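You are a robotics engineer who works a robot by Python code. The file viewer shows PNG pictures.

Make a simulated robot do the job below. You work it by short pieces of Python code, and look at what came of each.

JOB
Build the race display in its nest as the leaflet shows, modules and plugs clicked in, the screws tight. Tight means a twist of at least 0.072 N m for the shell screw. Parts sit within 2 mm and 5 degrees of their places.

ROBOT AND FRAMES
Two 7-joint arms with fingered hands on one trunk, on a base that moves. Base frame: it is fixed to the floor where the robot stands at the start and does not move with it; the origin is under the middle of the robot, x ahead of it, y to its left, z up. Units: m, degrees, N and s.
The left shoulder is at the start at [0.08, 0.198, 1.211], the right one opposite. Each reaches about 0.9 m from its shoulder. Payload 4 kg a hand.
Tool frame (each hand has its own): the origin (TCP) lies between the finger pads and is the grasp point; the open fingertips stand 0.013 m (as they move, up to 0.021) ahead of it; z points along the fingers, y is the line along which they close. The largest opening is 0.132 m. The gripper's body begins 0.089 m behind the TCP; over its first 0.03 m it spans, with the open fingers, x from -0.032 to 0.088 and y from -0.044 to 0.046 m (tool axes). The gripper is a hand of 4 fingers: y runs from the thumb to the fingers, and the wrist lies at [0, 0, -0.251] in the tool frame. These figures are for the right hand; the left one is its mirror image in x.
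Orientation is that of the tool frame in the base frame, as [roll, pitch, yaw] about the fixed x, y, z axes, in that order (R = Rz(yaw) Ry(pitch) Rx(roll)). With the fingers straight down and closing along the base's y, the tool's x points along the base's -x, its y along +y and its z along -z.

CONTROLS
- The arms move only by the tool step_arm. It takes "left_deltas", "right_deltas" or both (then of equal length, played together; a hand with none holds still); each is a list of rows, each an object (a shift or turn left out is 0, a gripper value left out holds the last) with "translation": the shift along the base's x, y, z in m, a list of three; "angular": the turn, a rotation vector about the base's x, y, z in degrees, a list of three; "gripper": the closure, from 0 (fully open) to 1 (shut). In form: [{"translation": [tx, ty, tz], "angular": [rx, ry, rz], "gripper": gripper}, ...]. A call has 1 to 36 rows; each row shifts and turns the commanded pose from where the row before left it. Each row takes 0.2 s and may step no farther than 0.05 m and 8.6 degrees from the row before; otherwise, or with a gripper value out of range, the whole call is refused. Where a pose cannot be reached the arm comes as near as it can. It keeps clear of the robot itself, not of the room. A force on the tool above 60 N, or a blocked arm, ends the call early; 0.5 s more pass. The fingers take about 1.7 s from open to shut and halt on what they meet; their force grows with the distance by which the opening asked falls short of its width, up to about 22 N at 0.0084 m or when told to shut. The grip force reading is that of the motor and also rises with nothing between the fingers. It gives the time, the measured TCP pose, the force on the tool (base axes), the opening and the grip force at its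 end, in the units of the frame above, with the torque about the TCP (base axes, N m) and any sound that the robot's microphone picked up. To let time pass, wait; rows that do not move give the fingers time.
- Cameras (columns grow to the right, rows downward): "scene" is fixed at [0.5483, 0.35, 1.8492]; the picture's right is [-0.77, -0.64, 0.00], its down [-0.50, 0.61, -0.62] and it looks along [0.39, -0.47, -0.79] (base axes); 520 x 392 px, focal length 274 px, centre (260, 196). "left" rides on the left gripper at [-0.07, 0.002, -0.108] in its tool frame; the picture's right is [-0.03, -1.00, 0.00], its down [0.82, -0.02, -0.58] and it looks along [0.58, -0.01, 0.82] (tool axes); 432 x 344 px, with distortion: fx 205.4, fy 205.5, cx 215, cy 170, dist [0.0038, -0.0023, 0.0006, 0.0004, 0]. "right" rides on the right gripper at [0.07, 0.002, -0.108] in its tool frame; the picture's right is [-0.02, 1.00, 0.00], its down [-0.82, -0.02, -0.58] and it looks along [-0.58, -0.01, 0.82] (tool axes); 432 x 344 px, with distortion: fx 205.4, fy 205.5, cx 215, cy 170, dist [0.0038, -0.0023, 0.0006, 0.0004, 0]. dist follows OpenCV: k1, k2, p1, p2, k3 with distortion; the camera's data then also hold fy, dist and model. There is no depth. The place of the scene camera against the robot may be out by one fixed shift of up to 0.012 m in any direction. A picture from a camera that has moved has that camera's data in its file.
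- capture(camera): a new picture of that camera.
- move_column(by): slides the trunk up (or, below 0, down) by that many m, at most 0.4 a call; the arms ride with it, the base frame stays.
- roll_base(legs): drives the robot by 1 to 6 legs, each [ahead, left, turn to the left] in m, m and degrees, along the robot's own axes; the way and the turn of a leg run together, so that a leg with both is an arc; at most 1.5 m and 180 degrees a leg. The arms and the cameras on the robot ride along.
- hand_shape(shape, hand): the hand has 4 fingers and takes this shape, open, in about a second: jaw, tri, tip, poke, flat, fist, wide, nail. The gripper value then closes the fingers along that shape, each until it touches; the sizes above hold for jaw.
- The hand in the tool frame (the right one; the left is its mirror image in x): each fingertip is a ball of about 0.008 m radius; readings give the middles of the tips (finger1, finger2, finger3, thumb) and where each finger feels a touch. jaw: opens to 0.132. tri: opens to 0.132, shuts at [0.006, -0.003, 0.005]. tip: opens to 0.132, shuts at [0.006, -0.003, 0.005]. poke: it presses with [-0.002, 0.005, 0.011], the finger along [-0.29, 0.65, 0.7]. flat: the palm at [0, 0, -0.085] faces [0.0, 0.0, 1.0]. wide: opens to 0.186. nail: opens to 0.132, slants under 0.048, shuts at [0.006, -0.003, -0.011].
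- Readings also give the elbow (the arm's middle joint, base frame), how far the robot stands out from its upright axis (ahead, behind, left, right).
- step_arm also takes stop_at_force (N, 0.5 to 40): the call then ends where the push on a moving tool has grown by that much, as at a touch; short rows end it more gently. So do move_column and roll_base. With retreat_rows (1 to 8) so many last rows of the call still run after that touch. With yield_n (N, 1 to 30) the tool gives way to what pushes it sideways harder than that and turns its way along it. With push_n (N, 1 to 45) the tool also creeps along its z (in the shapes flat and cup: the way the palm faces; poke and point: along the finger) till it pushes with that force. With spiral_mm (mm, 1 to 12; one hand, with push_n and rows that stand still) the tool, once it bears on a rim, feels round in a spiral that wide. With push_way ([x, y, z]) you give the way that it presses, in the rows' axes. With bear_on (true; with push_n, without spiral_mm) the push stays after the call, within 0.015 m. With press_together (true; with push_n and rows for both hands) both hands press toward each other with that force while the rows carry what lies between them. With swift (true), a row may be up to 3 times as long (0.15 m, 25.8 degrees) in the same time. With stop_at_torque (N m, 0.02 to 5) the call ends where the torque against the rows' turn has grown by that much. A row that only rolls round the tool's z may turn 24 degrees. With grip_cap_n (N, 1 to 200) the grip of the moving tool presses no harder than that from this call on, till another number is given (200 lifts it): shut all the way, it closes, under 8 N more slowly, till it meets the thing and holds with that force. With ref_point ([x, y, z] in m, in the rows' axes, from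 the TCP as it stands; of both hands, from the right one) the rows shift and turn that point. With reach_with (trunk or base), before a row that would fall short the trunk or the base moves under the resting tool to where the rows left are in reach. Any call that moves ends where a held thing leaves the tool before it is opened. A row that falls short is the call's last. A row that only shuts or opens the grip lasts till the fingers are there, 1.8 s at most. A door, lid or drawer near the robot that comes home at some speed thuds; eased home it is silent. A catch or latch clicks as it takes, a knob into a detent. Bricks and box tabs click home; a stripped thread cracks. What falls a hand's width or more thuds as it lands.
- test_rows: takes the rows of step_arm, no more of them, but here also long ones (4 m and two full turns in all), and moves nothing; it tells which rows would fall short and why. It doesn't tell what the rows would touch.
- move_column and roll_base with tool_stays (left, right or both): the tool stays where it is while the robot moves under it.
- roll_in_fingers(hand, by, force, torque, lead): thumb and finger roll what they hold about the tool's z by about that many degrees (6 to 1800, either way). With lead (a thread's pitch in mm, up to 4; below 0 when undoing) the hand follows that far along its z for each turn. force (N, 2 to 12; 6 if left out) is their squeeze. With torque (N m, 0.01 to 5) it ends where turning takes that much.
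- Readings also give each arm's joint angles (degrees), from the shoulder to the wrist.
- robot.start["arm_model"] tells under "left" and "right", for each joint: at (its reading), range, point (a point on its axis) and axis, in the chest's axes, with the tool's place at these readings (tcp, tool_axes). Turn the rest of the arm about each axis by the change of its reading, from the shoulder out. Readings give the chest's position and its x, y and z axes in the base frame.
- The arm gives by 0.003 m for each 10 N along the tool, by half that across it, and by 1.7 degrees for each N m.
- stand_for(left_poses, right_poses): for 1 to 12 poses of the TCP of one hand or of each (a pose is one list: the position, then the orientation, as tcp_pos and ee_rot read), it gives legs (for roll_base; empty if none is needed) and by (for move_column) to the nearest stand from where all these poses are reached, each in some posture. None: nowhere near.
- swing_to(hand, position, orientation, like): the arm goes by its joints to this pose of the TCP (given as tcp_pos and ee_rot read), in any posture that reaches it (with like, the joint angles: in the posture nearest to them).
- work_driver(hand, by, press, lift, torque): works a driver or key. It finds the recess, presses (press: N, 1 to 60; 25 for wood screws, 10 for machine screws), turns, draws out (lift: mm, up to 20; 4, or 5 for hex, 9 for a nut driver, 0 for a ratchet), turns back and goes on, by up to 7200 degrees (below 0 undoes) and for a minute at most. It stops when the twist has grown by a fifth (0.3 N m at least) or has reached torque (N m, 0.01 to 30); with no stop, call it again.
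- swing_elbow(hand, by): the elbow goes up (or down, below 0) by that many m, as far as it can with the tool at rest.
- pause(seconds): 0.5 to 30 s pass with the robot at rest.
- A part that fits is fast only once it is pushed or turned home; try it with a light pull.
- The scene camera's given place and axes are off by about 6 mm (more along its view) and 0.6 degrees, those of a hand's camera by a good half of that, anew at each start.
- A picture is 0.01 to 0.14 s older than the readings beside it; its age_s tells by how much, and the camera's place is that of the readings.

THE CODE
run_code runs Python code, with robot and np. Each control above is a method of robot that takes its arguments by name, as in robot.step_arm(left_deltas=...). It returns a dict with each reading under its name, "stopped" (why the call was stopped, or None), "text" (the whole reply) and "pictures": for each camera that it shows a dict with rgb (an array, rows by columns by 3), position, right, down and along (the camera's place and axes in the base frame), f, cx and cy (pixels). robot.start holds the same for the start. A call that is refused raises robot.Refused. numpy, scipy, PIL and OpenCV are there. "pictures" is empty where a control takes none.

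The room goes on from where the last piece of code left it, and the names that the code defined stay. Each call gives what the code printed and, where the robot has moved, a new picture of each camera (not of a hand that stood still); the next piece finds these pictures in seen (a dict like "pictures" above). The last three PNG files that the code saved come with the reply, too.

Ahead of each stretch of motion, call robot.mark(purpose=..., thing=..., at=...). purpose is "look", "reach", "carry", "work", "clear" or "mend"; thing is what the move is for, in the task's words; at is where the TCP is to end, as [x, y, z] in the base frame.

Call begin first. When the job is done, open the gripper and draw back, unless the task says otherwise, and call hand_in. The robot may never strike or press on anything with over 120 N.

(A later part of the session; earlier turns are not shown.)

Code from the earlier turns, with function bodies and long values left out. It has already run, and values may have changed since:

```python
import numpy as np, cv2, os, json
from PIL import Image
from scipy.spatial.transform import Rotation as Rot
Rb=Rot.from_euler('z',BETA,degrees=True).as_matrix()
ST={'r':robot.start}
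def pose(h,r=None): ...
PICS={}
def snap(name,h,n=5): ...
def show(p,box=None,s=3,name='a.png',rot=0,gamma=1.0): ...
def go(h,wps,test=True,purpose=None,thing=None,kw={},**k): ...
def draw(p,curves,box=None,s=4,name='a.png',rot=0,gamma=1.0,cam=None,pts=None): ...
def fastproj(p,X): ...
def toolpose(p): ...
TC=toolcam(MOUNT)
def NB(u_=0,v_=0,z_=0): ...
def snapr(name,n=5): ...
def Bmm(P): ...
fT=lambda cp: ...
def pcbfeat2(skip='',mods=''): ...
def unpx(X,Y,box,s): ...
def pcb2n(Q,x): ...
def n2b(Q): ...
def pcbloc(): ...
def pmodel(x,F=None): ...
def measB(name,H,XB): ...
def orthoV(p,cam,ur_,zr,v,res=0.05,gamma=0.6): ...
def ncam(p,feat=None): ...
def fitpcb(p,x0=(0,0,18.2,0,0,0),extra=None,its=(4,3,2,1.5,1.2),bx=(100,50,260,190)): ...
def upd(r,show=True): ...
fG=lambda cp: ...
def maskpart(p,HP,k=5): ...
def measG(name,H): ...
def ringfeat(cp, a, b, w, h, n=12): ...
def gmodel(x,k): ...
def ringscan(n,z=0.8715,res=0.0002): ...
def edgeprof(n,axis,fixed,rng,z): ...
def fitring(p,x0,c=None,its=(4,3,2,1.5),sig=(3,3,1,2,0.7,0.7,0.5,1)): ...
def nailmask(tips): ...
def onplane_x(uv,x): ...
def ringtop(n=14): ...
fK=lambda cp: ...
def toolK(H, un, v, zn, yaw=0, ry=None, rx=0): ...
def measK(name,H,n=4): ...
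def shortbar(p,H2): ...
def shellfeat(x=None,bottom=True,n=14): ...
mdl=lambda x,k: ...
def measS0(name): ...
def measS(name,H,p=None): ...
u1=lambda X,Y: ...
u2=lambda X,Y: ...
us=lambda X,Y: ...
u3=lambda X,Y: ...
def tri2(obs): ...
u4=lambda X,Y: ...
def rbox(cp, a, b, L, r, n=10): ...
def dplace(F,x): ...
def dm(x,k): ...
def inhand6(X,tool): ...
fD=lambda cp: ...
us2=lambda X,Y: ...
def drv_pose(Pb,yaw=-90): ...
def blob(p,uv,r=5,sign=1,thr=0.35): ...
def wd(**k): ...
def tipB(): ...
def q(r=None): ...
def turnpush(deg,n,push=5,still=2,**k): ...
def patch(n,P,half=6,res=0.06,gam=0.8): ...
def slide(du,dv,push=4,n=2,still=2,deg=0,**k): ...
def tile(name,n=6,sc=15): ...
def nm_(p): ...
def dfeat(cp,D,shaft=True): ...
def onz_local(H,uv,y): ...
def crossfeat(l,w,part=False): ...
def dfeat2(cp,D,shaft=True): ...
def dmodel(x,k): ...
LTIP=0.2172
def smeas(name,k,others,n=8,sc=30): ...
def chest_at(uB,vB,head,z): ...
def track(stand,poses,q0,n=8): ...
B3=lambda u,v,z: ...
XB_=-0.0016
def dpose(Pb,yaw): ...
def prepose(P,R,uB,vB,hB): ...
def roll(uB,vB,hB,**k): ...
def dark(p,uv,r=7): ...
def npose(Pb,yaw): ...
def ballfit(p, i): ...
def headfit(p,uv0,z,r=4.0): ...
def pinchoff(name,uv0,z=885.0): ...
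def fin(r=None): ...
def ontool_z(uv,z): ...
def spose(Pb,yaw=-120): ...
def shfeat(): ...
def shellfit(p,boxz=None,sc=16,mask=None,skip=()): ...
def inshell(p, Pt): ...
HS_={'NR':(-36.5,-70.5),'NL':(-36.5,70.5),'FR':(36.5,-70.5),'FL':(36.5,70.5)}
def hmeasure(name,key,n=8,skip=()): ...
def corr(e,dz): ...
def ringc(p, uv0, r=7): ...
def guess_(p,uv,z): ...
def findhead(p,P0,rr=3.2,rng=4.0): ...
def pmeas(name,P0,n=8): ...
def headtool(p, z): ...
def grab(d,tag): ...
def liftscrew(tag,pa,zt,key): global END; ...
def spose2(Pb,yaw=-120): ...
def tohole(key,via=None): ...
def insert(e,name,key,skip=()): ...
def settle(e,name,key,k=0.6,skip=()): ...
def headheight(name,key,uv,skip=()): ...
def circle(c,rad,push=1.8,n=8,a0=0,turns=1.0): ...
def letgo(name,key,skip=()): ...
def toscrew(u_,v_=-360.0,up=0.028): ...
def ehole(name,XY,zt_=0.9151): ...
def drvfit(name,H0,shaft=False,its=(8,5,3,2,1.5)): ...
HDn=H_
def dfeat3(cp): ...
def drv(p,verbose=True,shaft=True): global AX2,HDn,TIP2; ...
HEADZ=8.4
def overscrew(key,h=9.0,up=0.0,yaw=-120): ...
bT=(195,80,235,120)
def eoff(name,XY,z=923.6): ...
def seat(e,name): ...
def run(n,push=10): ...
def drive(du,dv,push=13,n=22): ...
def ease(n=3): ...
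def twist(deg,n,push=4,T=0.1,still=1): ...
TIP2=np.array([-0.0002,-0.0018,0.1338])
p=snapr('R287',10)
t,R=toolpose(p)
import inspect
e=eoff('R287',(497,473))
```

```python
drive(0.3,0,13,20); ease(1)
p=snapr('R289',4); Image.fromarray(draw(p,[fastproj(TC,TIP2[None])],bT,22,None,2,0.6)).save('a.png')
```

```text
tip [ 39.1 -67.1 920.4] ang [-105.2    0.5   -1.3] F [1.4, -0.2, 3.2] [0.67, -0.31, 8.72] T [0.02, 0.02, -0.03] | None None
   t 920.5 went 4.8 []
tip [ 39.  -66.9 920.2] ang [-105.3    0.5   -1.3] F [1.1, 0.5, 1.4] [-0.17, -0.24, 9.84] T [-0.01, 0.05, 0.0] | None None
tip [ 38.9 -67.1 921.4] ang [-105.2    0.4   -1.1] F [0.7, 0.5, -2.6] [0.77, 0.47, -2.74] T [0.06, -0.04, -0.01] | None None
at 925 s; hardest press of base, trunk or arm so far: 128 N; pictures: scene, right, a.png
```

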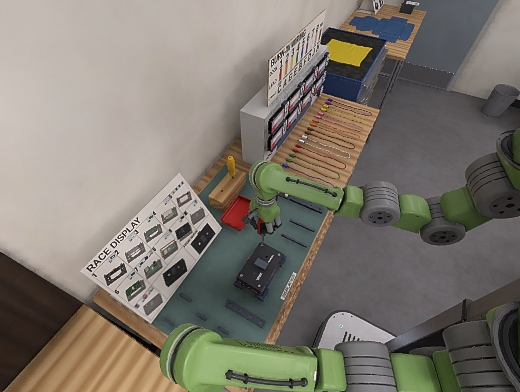

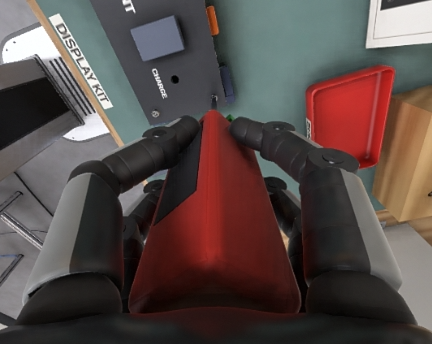

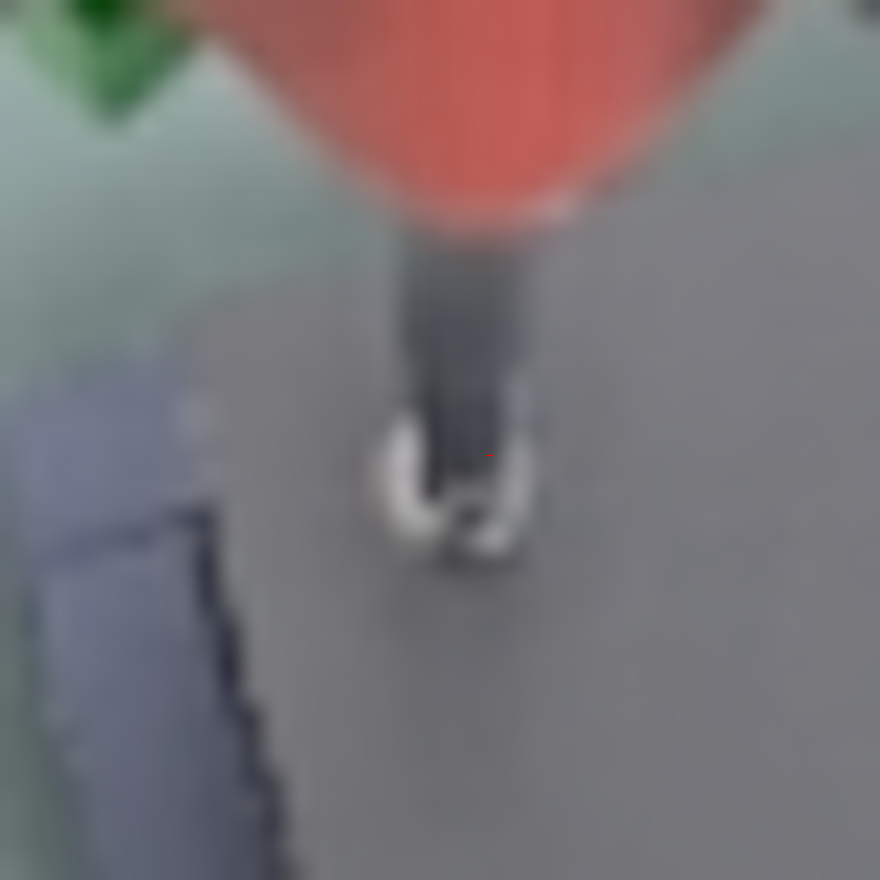

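```python
r=twist(-52,11,4,0.12,2); print(r['stopped'])
```

```text
tip [ 39.3 -67.3 922. ] ang [-157.1   -0.5   -0.8] F [0.8, 0.1, 1.8] [0.95, -0.19, 0.07] T [-0.01, -0.07, 0.0] | None None
None
at 932 s; hardest press of base, trunk or arm so far: 128 N; pictures: scene, right
```

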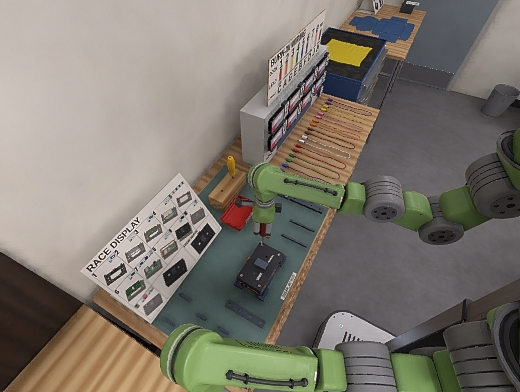

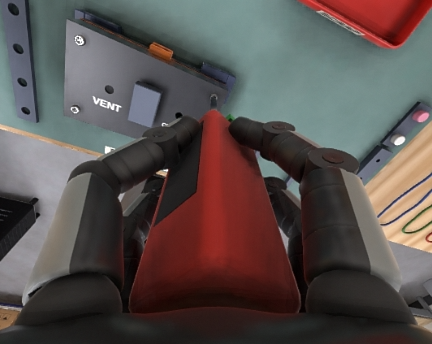

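```python
p=snapr('R290',4); Image.fromarray(draw(p,[fastproj(TC,TIP2[None])],bT,22,None,2,0.6)).save('a.png')
r=twist(-12,6,4.8,0.12,3); print(r['stopped'], r['right_joints'] if 'right_joints' in r else [k for k in r.keys()])
p=snapr('R291',4); Image.fromarray(draw(p,[fastproj(TC,TIP2[None])],bT,22,None,2,0.6)).save('b.png')
```

```text
tip [ 37.9 -66.3 920.5] ang [-169.3   -0.6   -0.5] F [1.1, 0.1, 2.2] [0.89, -0.04, 1.54] T [-0.01, -0.09, -0.02] | None None
None ['stopped', 'text', 'time', 'left_tcp_pos', 'left_ee_rot', 'left_contact_force', 'left_mean force', 'left_wrist_torque', 'left_opening', 'left_grip_force', 'left_shape', 'left_fingertips', 'left_joint angles', 'left_elbow', 'right_tcp_pos', 'right_ee_rot', 'right_contact_force', 'right_mean force', 'right_wrist_torque', 'right_opening', 'right_grip_force', 'right_shape', 'right_fingertips', 'right_touch', 'right_joint angles', 'right_elbow', "right joints allow a turn about the tool's z of", 'trunk travel left (down, up)', 'robot x, y, heading', 'stands out', 'chest position', 'chest axes', 'hardest press of base, trunk or arm so far', 'stops so far', 'pictures']
at 941 s; hardest press of base, trunk or arm so far: 128 N; pictures: scene, right, a.png, b.png
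```

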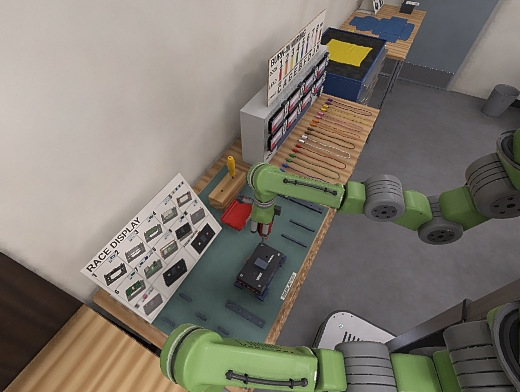

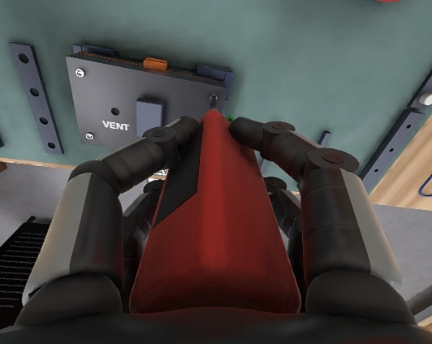

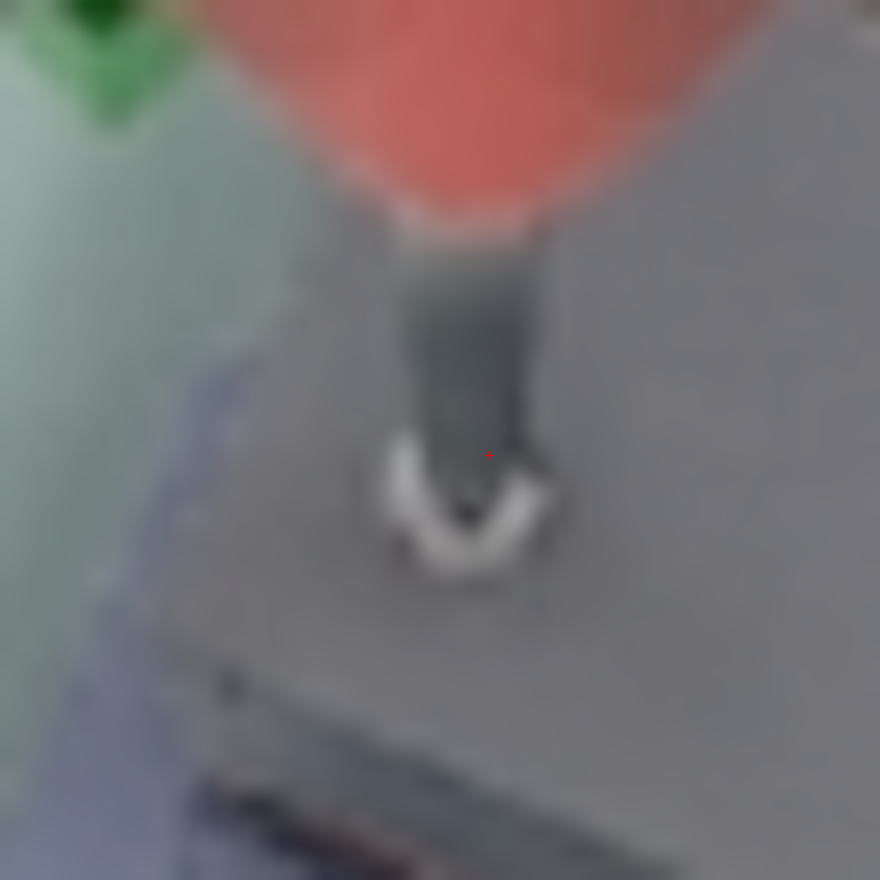

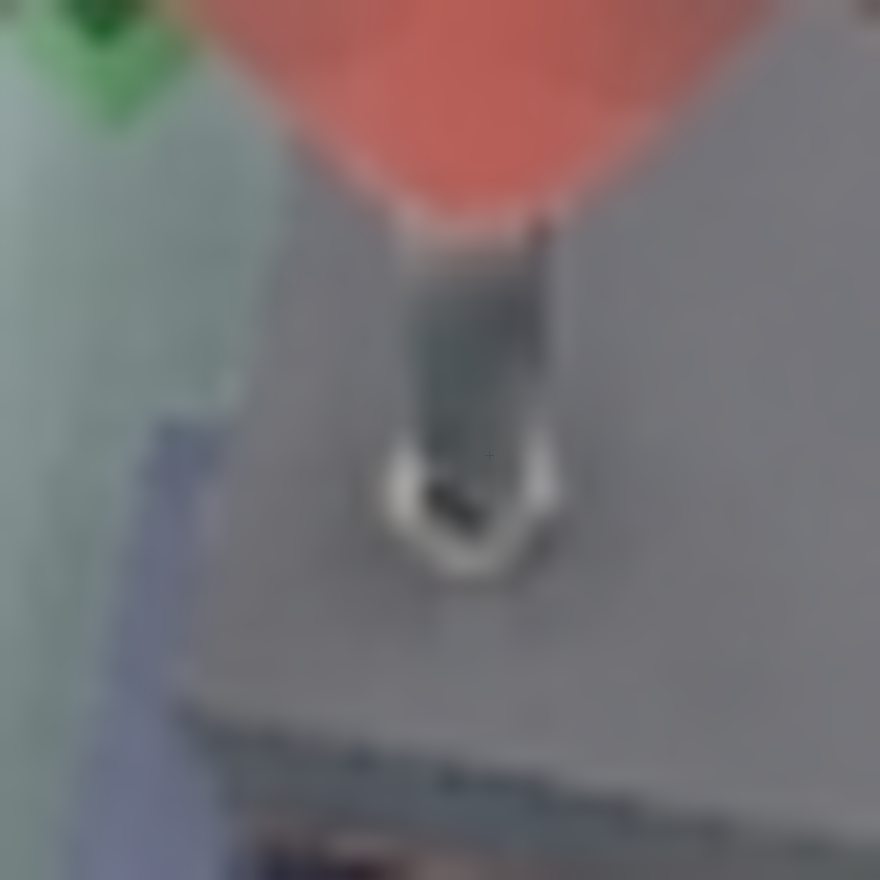

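```python
print(ST['r']['right_joint angles'], ST['r']["right joints allow a turn about the tool's z of"])
r=twist(-14,7,4.8,0.12,3); print(r['stopped'], r['right_wrist_torque'])
p=snapr('R292',4); Image.fromarray(draw(p,[fastproj(TC,TIP2[None])],bT,22,None,2,0.6)).save('b.png')
```

```text
[-18.5, 20.9, 77.0, 1.3, 41.4, -122.3, 139.8] [30.0, -340.0]
STOPPED: stopped in row 6 (right hand): the torque grew by the amount asked; the commanded pose is now the measured one
tip [ 38.1 -67.3 921.6] ang [-177.2   -0.6   -1.1] F [0.7, -0.4, -1.1] None T [-0.03, -0.12, -0.01] | stopped in row 6 (right hand): the torque grew by the amount asked; the commanded pose is now the measured one None
stopped in row 6 (right hand): the torque grew by the amount asked; the commanded pose is now the measured one [-0.03, -0.12, -0.01]
at 943 s; hardest press of base, trunk or arm so far: 128 N; pictures: scene, right, b.png
```

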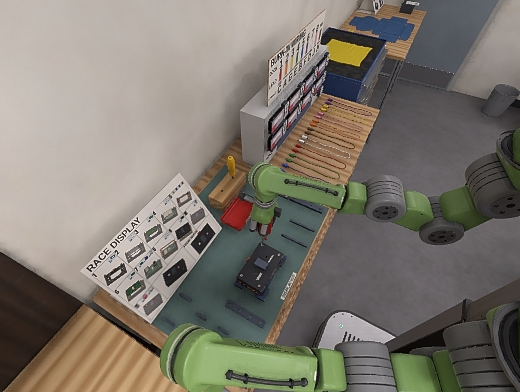

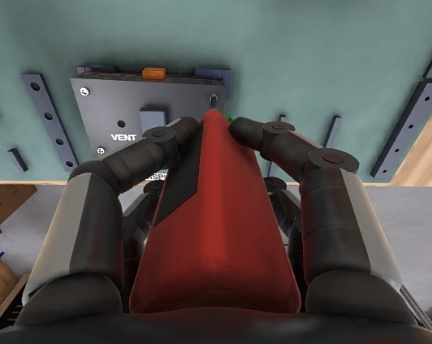

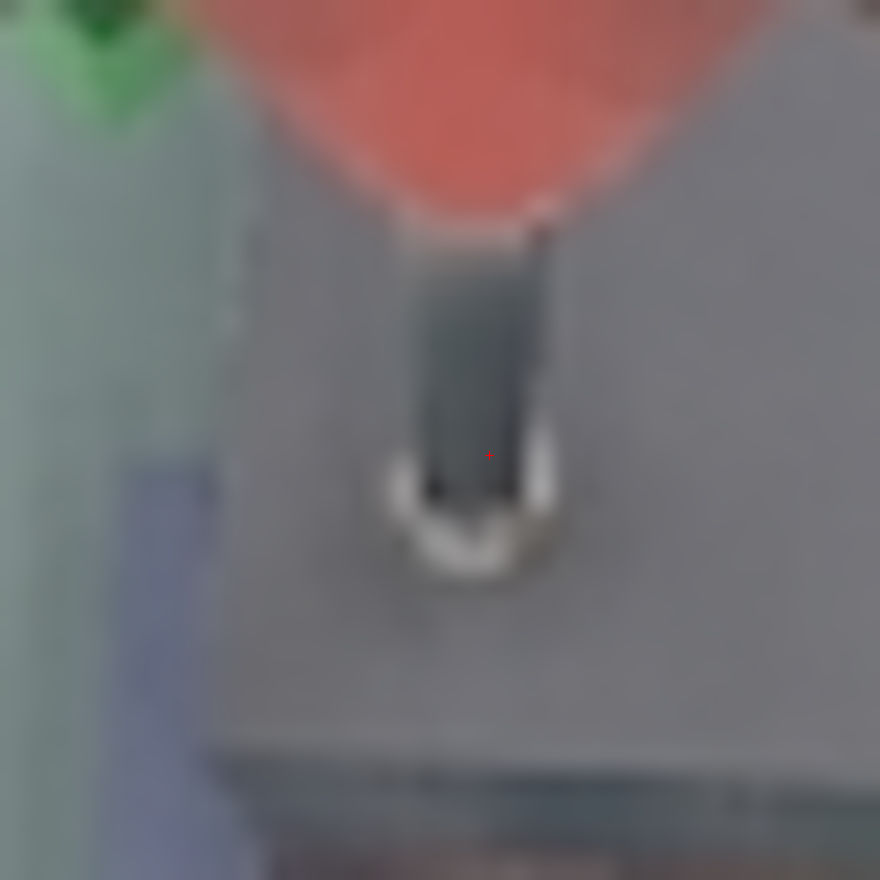

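```python
r=twist(-8,5,4.6,0.12,4); print(r['stopped'], r['right_wrist_torque'], r['right_joint angles'])
p=snapr('R293',4); Image.fromarray(draw(p,[fastproj(TC,TIP2[None])],bT,22,None,2,0.6)).save('b.png')
```

```text
tip [ 38.5 -66.7 920.9] ang [174.6  -1.2  -0.9] F [0.3, -0.1, 2.5] [0.82, 0.29, 2.07] T [-0.02, -0.12, 0.0] | None None
None [-0.02, -0.12, 0.0] [-18.9, 20.1, 77.9, 1.3, 40.7, -122.2, 156.0]
at 945 s; hardest press of base, trunk or arm so far: 128 N; pictures: scene, right, b.png
```

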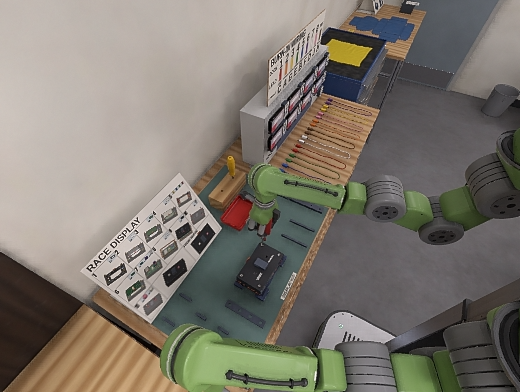

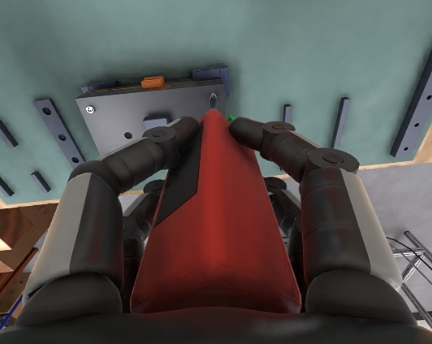

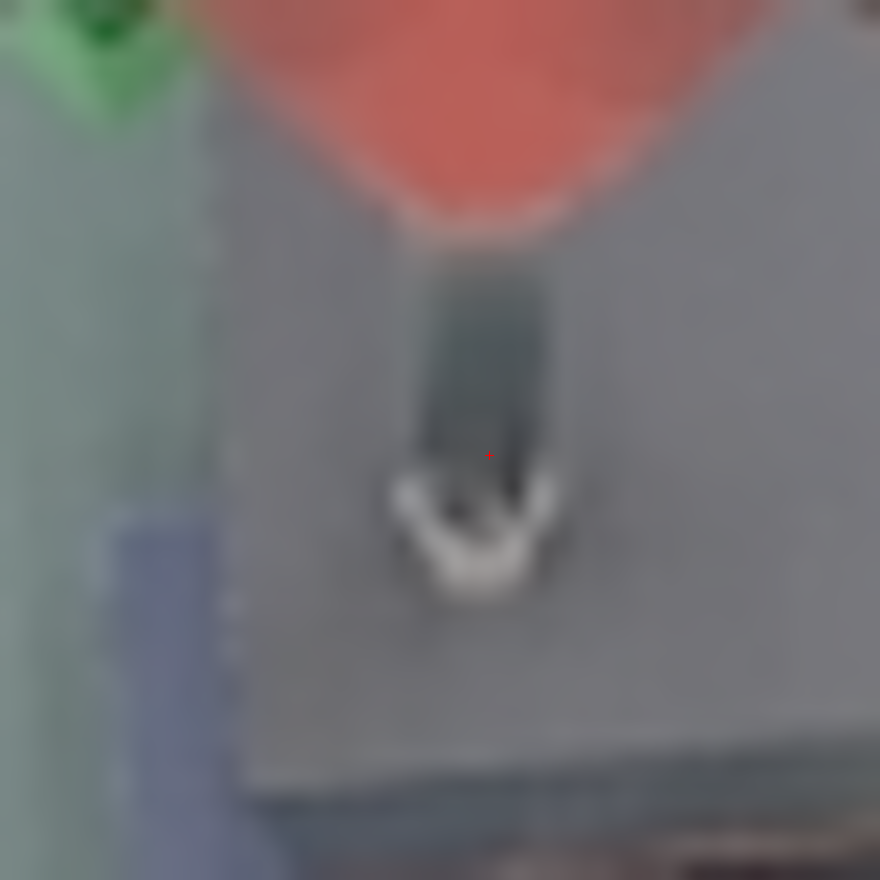

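```python
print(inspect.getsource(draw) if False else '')
for nm,XY in [('R288',(472,470)),('R289',(458,480)),('R290',(468,500)),('R291',(472,497)),('R292',(475,500)),('R293',(478,515))]:
    print(nm); eoff(nm,XY,919.4 if nm!='R288' else 923.6)
r=upd(robot.pause(seconds=0.5)); q()
ims=[]
for i in range(6):
    p=snapr('tmp',1); ims.append(cv2.resize(draw(p,[fastproj(TC,TIP2[None])],bT,22,None,2,0.6)[250:750,250:750],(400,400)))
Image.fromarray(np.vstack([np.hstack(ims[:3]),np.hstack(ims[3:])])).save('a.png')
print(bT)
```

```text
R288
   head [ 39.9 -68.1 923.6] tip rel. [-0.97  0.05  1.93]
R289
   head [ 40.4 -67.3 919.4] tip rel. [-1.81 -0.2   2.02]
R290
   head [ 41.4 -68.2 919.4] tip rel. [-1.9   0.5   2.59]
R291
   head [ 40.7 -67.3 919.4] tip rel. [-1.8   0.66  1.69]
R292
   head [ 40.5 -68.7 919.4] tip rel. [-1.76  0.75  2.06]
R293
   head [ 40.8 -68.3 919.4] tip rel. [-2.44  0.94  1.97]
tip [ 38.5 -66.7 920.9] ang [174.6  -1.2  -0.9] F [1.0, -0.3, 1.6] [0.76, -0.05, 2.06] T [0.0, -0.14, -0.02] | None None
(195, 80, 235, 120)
at 946 s; hardest press of base, trunk or arm so far: 128 N; pictures: scene, a.png
```

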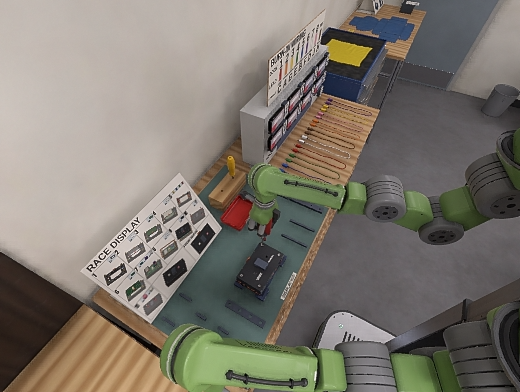

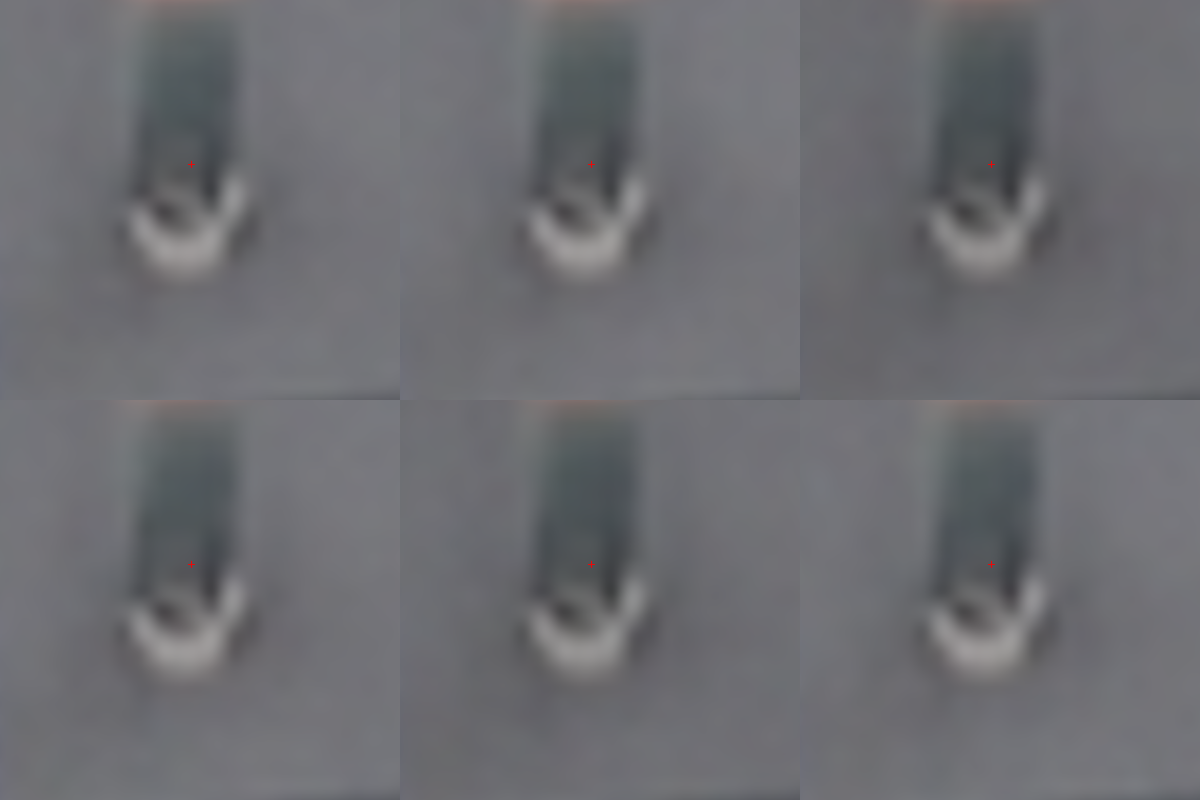

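```python
t,R0_=pose('right')
Pn=NB(HS_['NR'][0]+0.1,HS_['NR'][1]+0.1,37.4+HEADZ+5); P,R=dpose(Pn,-95)
print(Bmm(Pn),HEADZ)
Pm,Rm=dpose(NB(20,-70.5,37.4+HEADZ+22),-160)
Pm2,Rm2=dpose(NB(-25,-70.5,37.4+HEADZ+20),-110)
go('right',[(t+[0,0,0.014],R0_),(Pm,Rm),(Pm2,Rm2),(P,R)],purpose='reach',thing='shell screw')
q(); print(ST['r']['right_joint angles'])
p=snapr('R294',4); Image.fromarray(draw(p,[fastproj(TC,TIP2[None])],bT,22,None,2,0.6)).save('a.png')
```

```text
[-33.0455 -65.4725 928.6   ] 8.4
right B [-0.0326 -0.0671  1.0611] yaw,tx,ty [-95.    0.3  -0.4] F [0.8, 0.1, -3.2] T [0.0, -0.03, -0.01] open 0.0211 grip 22.0 q [-20.8, -3.2, 91.5, 19.4, 51.6, -136.5, 77.0]
  > right_touch: [[0.0153, 0.0139, 0.005], [-0.0156, 0.0154, 0.0048], [-0.015, -0.0163, 0.0046], [0.0168, -0.012, 0.0036]]
  > right joints allow a turn about the tool's z of: [90.0, -270.0]
  > hardest press of base, trunk or arm so far: 128 N
  > stops so far: 3
tip [-33.7 -66.3 927.3] ang [-95.    0.3  -0.4] F [0.8, 0.1, -3.2] None T [0.0, -0.03, -0.01] | None None
[-20.8, -3.2, 91.5, 19.4, 51.6, -136.5, 77.0]
at 949 s; hardest press of base, trunk or arm so far: 128 N; pictures: scene, right, a.png
```

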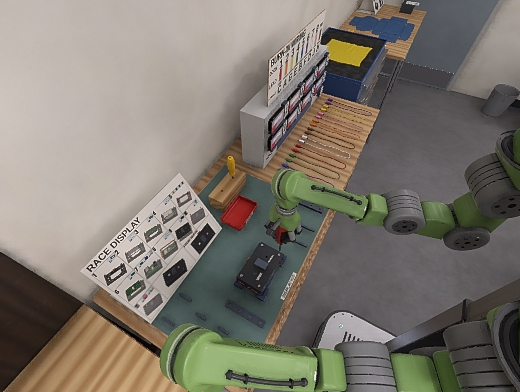

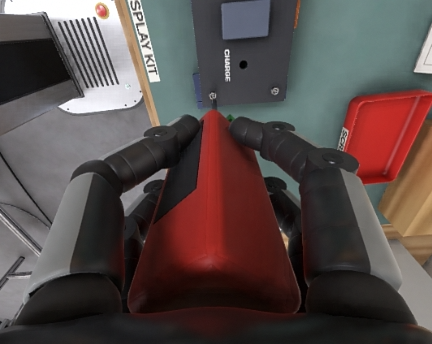

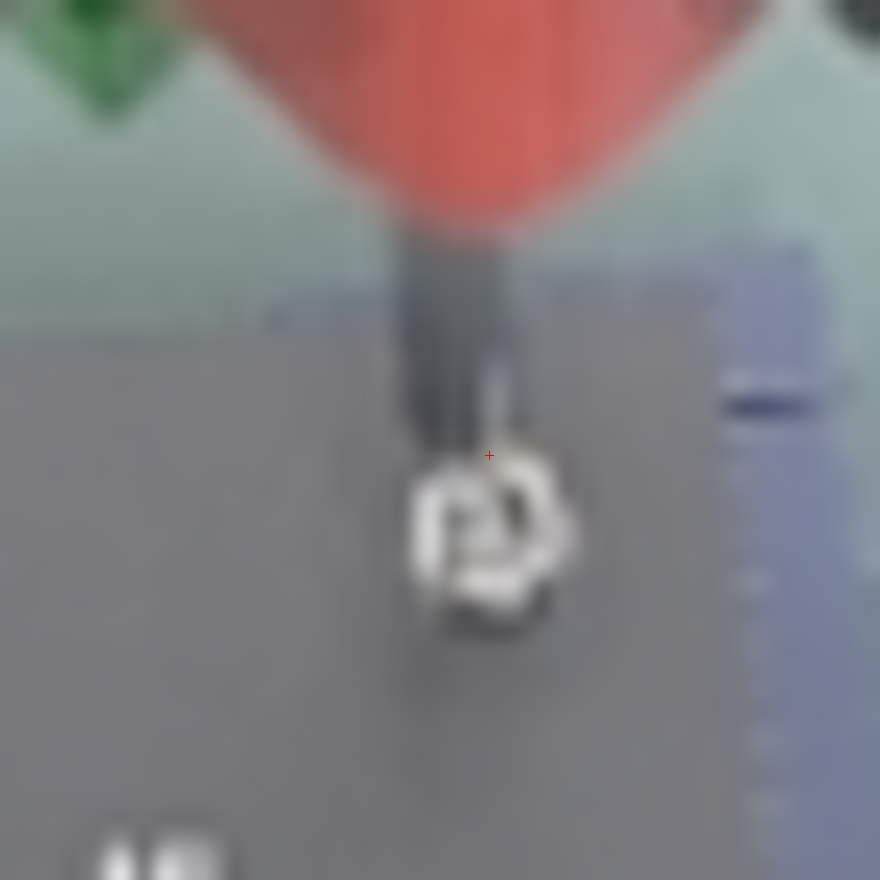

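```python
print(TIP2)
t,R=pose('right'); print((Rb.T@R).round(2))
TIP2_old=TIP2.copy(); TIP2=TIP2+np.array([0,0.0012,0])
p=PICS['R294']; Image.fromarray(draw(p,[fastproj(TC,TIP2[None]),fastproj(TC,(TIP2+[0,0,0.0035])[None]),fastproj(TC,(TIP2+[0,0,0.008])[None])],bT,22,None,2,0.6)).save('a.png')
e=eoff('R294',(490,527),919.4)
for nm,XY in [('R288',(472,470)),('R289',(458,480)),('R290',(468,500)),('R291',(472,497)),('R292',(475,500)),('R293',(478,515))]:
    print(nm); eoff(nm,XY,919.4 if nm!='R288' else 923.6)
```

```text
[-0.0001 -0.002   0.1338]
[[ 0.09  1.    0.01]
 [ 1.   -0.09  0.  ]
 [ 0.01  0.01 -1.  ]]
   head [-32.8 -64.6 919.4] tip rel. [ 1.04 -1.61  8.05]
R288
   head [ 39.9 -68.1 923.6] tip rel. [ 0.19 -0.27  1.95]
R289
   head [ 40.4 -67.3 919.4] tip rel. [-0.65 -0.52  2.04]
R290
   head [ 41.4 -68.2 919.4] tip rel. [-1.44 -0.6   2.61]
R291
   head [ 40.7 -67.3 919.4] tip rel. [-1.58 -0.52  1.7 ]
R292
   head [ 40.5 -68.7 919.4] tip rel. [-1.71 -0.45  2.07]
R293
   head [ 40.8 -68.3 919.4] tip rel. [-2.55 -0.25  1.99]
at 949 s; hardest press of base, trunk or arm so far: 128 N; pictures: a.png
```

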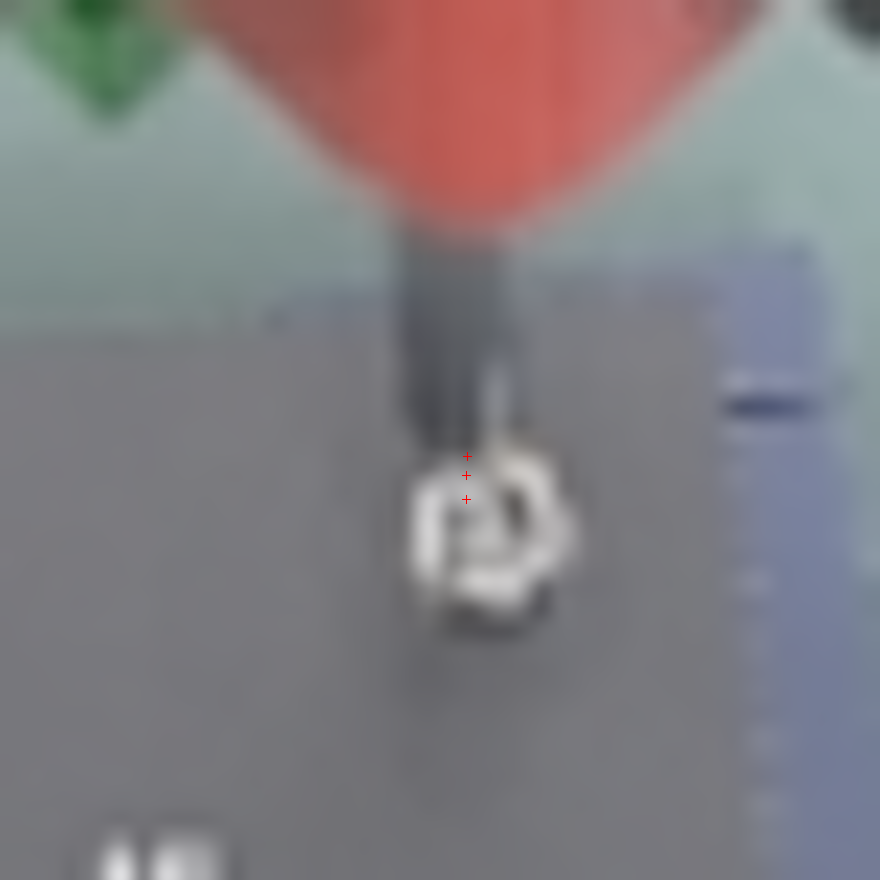

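```python
seat(e+[0.4,0.2,0],'R295')
```

```text
tip [-34.3 -63.9 921.9] ang [-95.2   0.5  -0.4] F [-0.8, 0.6, 0.0] [0.45, 0.69, -0.54] T [0.13, -0.03, 0.02] | None None
   cam tip [-33.  -64.2 922.1]
at 952 s; hardest press of base, trunk or arm so far: 128 N; pictures: scene, right, a.png
```

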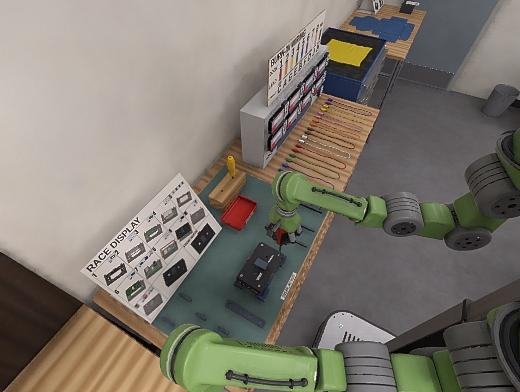

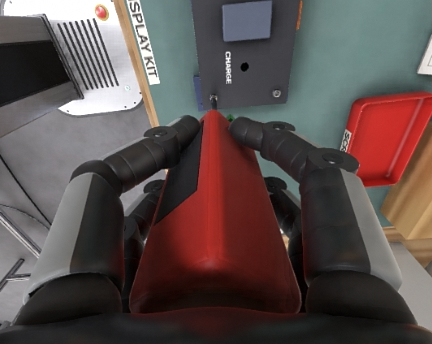

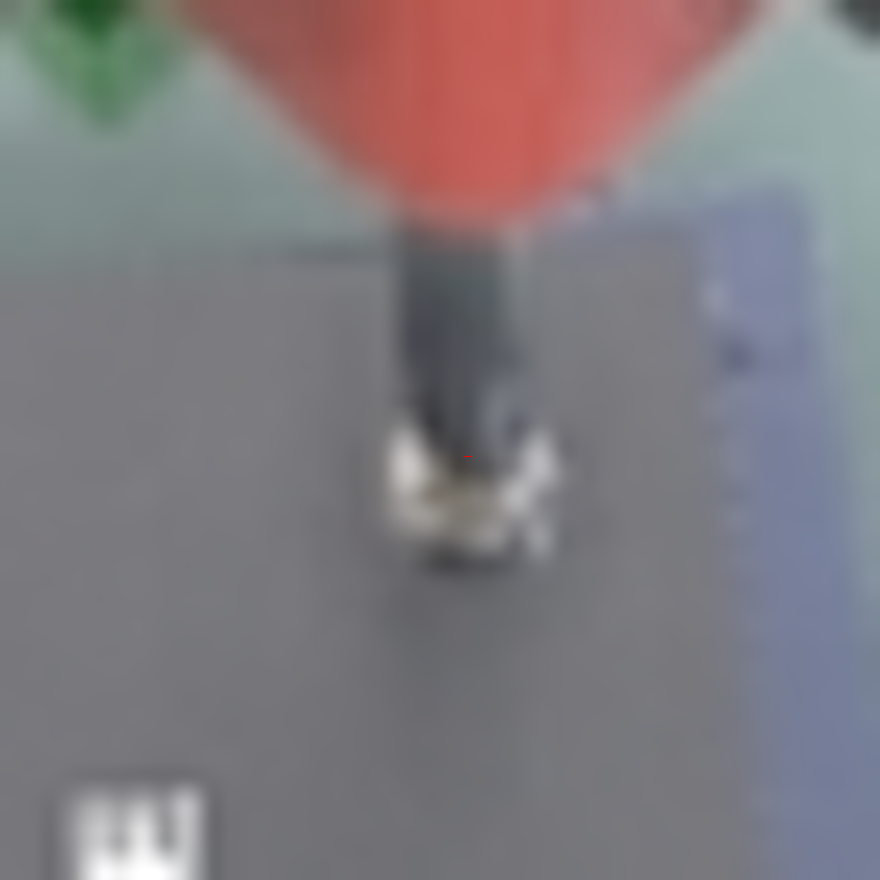

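```python
r=twist(-72,24,4.7,0.11,2); print(r['stopped'], r['right_wrist_torque'], r['right_joint angles'])
p=snapr('R296',4); Image.fromarray(draw(p,[fastproj(TC,TIP2[None])],bT,22,None,2,0.6)).save('a.png')
```

```text
STOPPED: stopped in row 8 (right hand): the torque grew by the amount asked; the commanded pose is now the measured one
tip [-34.  -64.4 919.8] ang [-115.1    0.3   -0.5] F [-0.3, 1.0, -1.5] None T [0.06, 0.0, 0.15] | stopped in row 8 (right hand): the torque grew by the amount asked; the commanded pose is now the measured one None
stopped in row 8 (right hand): the torque grew by the amount asked; the commanded pose is now the measured one [0.06, 0.0, 0.15] [-20.9, -3.9, 92.1, 18.2, 49.9, -134.0, 95.5]
at 954 s; hardest press of base, trunk or arm so far: 128 N; pictures: scene, right, a.png
```

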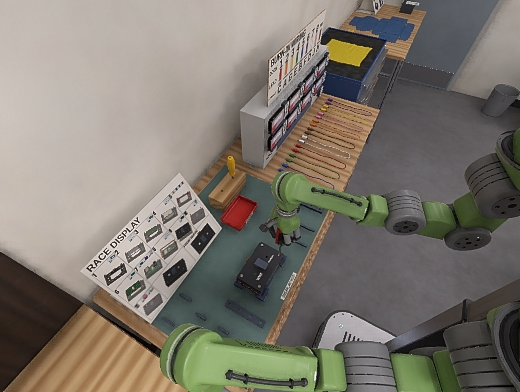

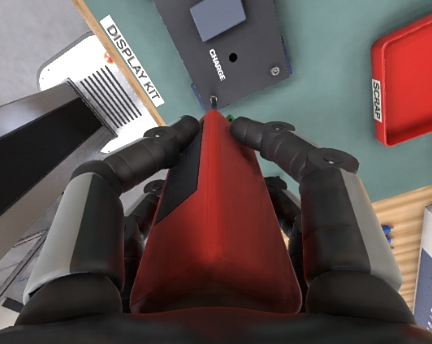

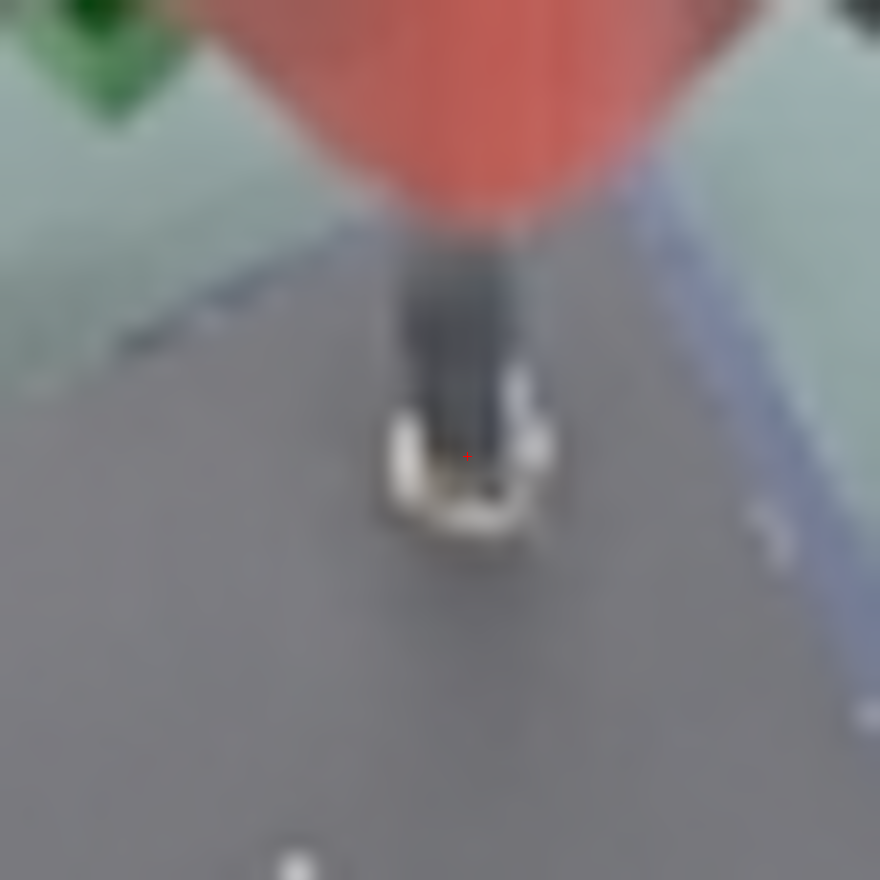

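```python
t,R0_=pose('right')
Pn=B3(39.9,-67.9,928.0); P,R=dpose(Pn,-95)
Rz3=Rot.from_euler('z',1.5,degrees=True).as_matrix()
Pm,Rm=dpose(NB(-25,-70.5,37.4+HEADZ+16),-108)
Pm2,Rm2=dpose(NB(30,-72,37.4+HEADZ+15),-96)
go('right',[(t+[0,0,0.012],Rz3@R0_),(Pm,Rm),(Pm2,Rm2),(P,R)],purpose='reach',thing='shell screw')
q()
p=snapr('R297',4); Image.fromarray(draw(p,[fastproj(TC,TIP2[None])],bT,22,None,2,0.6)).save('a.png')
```

```text
right B [ 0.0412 -0.0706  1.0626] yaw,tx,ty [-95.4   0.3   2.1] F [0.5, -0.1, -3.5] T [0.06, 0.02, -0.01] open 0.0224 grip 22.4 q [-17.2, 23.8, 67.5, 12.5, 50.4, -133.7, 72.0]
  > right_touch: [[0.0144, 0.0115, 0.0047], [-0.0146, 0.0135, 0.0045], [-0.015, -0.0175, 0.0071], [0.018, -0.0125, 0.0042]]
  > right joints allow a turn about the tool's z of: [100.0, -270.0]
  > hardest press of base, trunk or arm so far: 128 N
  > stops so far: 3
tip [ 35.5 -69.9 928.9] ang [-95.4   0.3   2.1] F [0.5, -0.1, -3.5] None T [0.06, 0.02, -0.01] | None None
at 956 s; hardest press of base, trunk or arm so far: 128 N; pictures: scene, right, a.png
```

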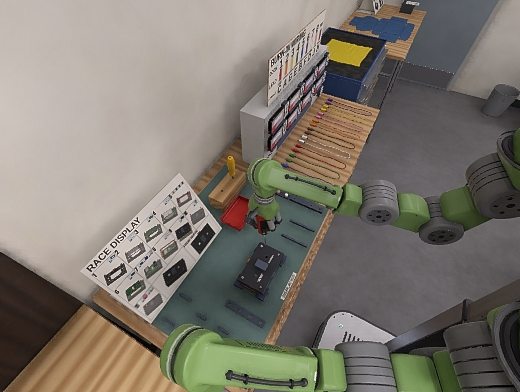

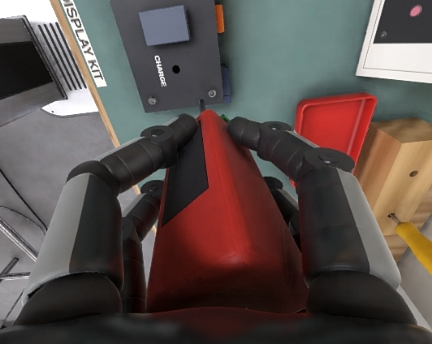

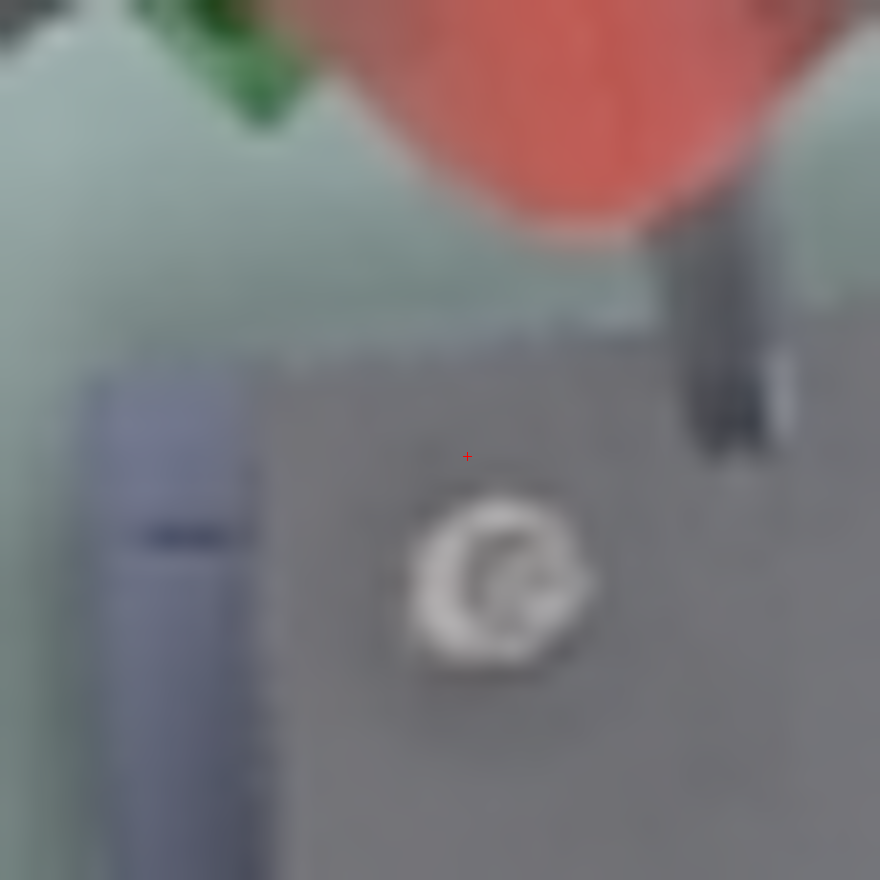

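```python
print(ST['r']['text'][:1500])
p=PICS['R297']; Image.fromarray(cv2.resize(p['rgb'].astype(np.uint8),None,fx=3,fy=3,interpolation=cv2.INTER_CUBIC)).save('a.png')
```

```text
time: 955.4
left_tcp_pos: [0.677, 0.3732, 1.1212]
left_ee_rot: [179.7, 0.2, -79.3]
left_contact_force: [-0.9, 0.1, 0.8]
left_wrist_torque: [-0.03, 0.02, -0.01]
left_opening: 0.1318
left_grip_force: 0.2
left_shape: jaw
left_fingertips: [[-0.0179, 0.074, 0.0052], [0.0183, 0.0741, 0.0048], [0.0185, -0.0741, 0.0052], [-0.0176, -0.0735, 0.005]]
left_joint angles: [26.2, -2.8, 96.3, 23.1, 110.3, 158.5, -95.7]
left_elbow: [0.4429, 0.195, 1.2705]
right_tcp_pos: [0.864, -0.0314, 1.0626]
right_ee_rot: [-177.9, -0.1, 95.7]
right_contact_force: [0.5, -0.1, -3.5]
right_wrist_torque: [0.06, 0.02, -0.01]
right_opening: 0.0224
right_grip_force: 22.4
right_shape: jaw
right_fingertips: [[0.018, 0.0154, 0.0049], [-0.0179, 0.0161, 0.0042], [-0.0181, -0.021, 0.0037], [0.0212, -0.016, 0.0044]]
right_touch: [[0.0144, 0.0115, 0.0047], [-0.0146, 0.0135, 0.0045], [-0.015, -0.0175, 0.0071], [0.018, -0.0125, 0.0042]]
right_joint angles: [-17.2, 23.8, 67.5, 12.5, 50.4, -133.7, 72.0]
right_elbow: [0.5986, -0.1742, 1.2787]
right joints allow a turn about the tool's z of: [100.0, -270.0]
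trunk travel left (down, up): [-0.81, 0.03]
robot x, y, heading: [0.2737, -0.1068, 10.5]
stands out: [0.659, 0.275, 0.491, 0.281]
chest position: [0.2819, -0.1048, 1.3927]
chest axes: [[0.9822, 0.1876, -0.0038], [-0.1876, 0.9822, -0.0012], [0.0035, 0.0019, 1.0]]
hardest press of base, trunk or arm so far: 128 N
stops so far: 3
at 956 s; hardest press of base, trunk or arm so far: 128 N; pictures: a.png
```

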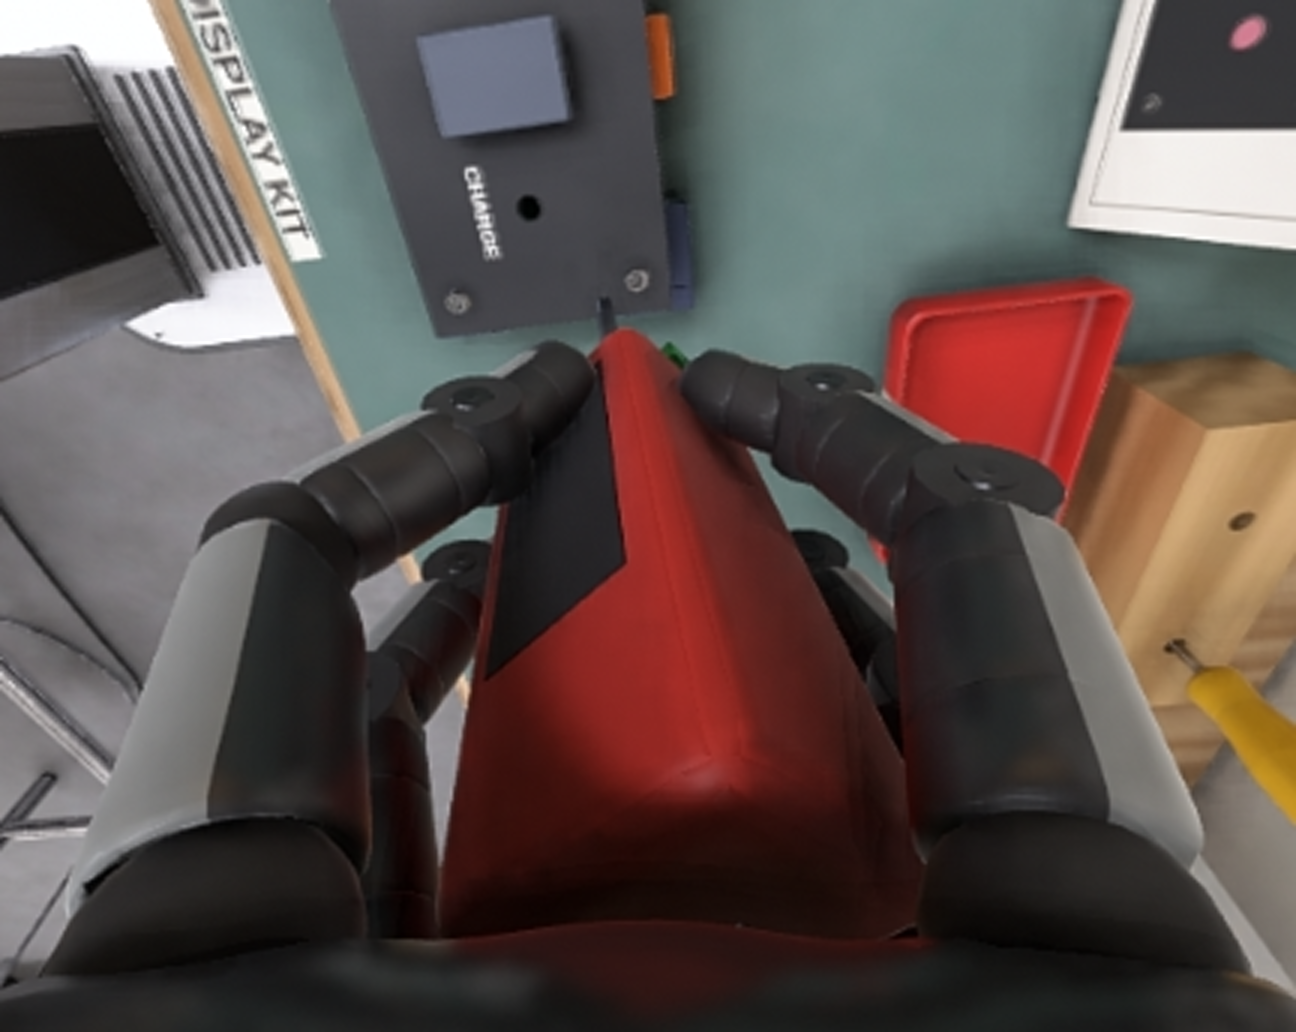

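```python
p=PICS['R297']
print('FR',guess_(p,unpx(497,580,bT,22),0.9194).round(1),'NR',guess_(p,np.array([457/3-0.33,301/3-0.33]),0.9194).round(1),'hole',guess_(p,np.array([528/3-0.33,208/3-0.33]),0.9152).round(1))
p4=PICS['R294']; 
print('before: NR',guess_(p4,unpx(490,527,bT,22),0.9194).round(1))
print(LTIP,XB_,HDn)
s=snap('S300','scene',4)
Image.fromarray(cv2.resize(s['rgb'].astype(np.uint8)[200:320,200:320],None,fx=8,fy=8,interpolation=cv2.INTER_CUBIC)).save('a.png')
l=snap('L300','left',4); Image.fromarray(cv2.resize(l['rgb'].astype(np.uint8),None,fx=2.5,fy=2.5,interpolation=cv2.INTER_CUBIC)).save('b.png')
```

```text
FR [ 37.7 -65.7 919.4] NR [-35.1 -65.1 919.4] hole [  0.3 -35.8 915.2]
before: NR [-32.8 -64.6 919.4]
0.2172 -0.0016 (array([ 0.0014,  0.0011, -0.0834]), array([[ 0.6952,  0.7188, -0.0007],
       [ 0.7187, -0.6952,  0.0142],
       [ 0.0097, -0.0103, -0.9999]]))
at 956 s; hardest press of base, trunk or arm so far: 128 N; pictures: a.png, b.png
```

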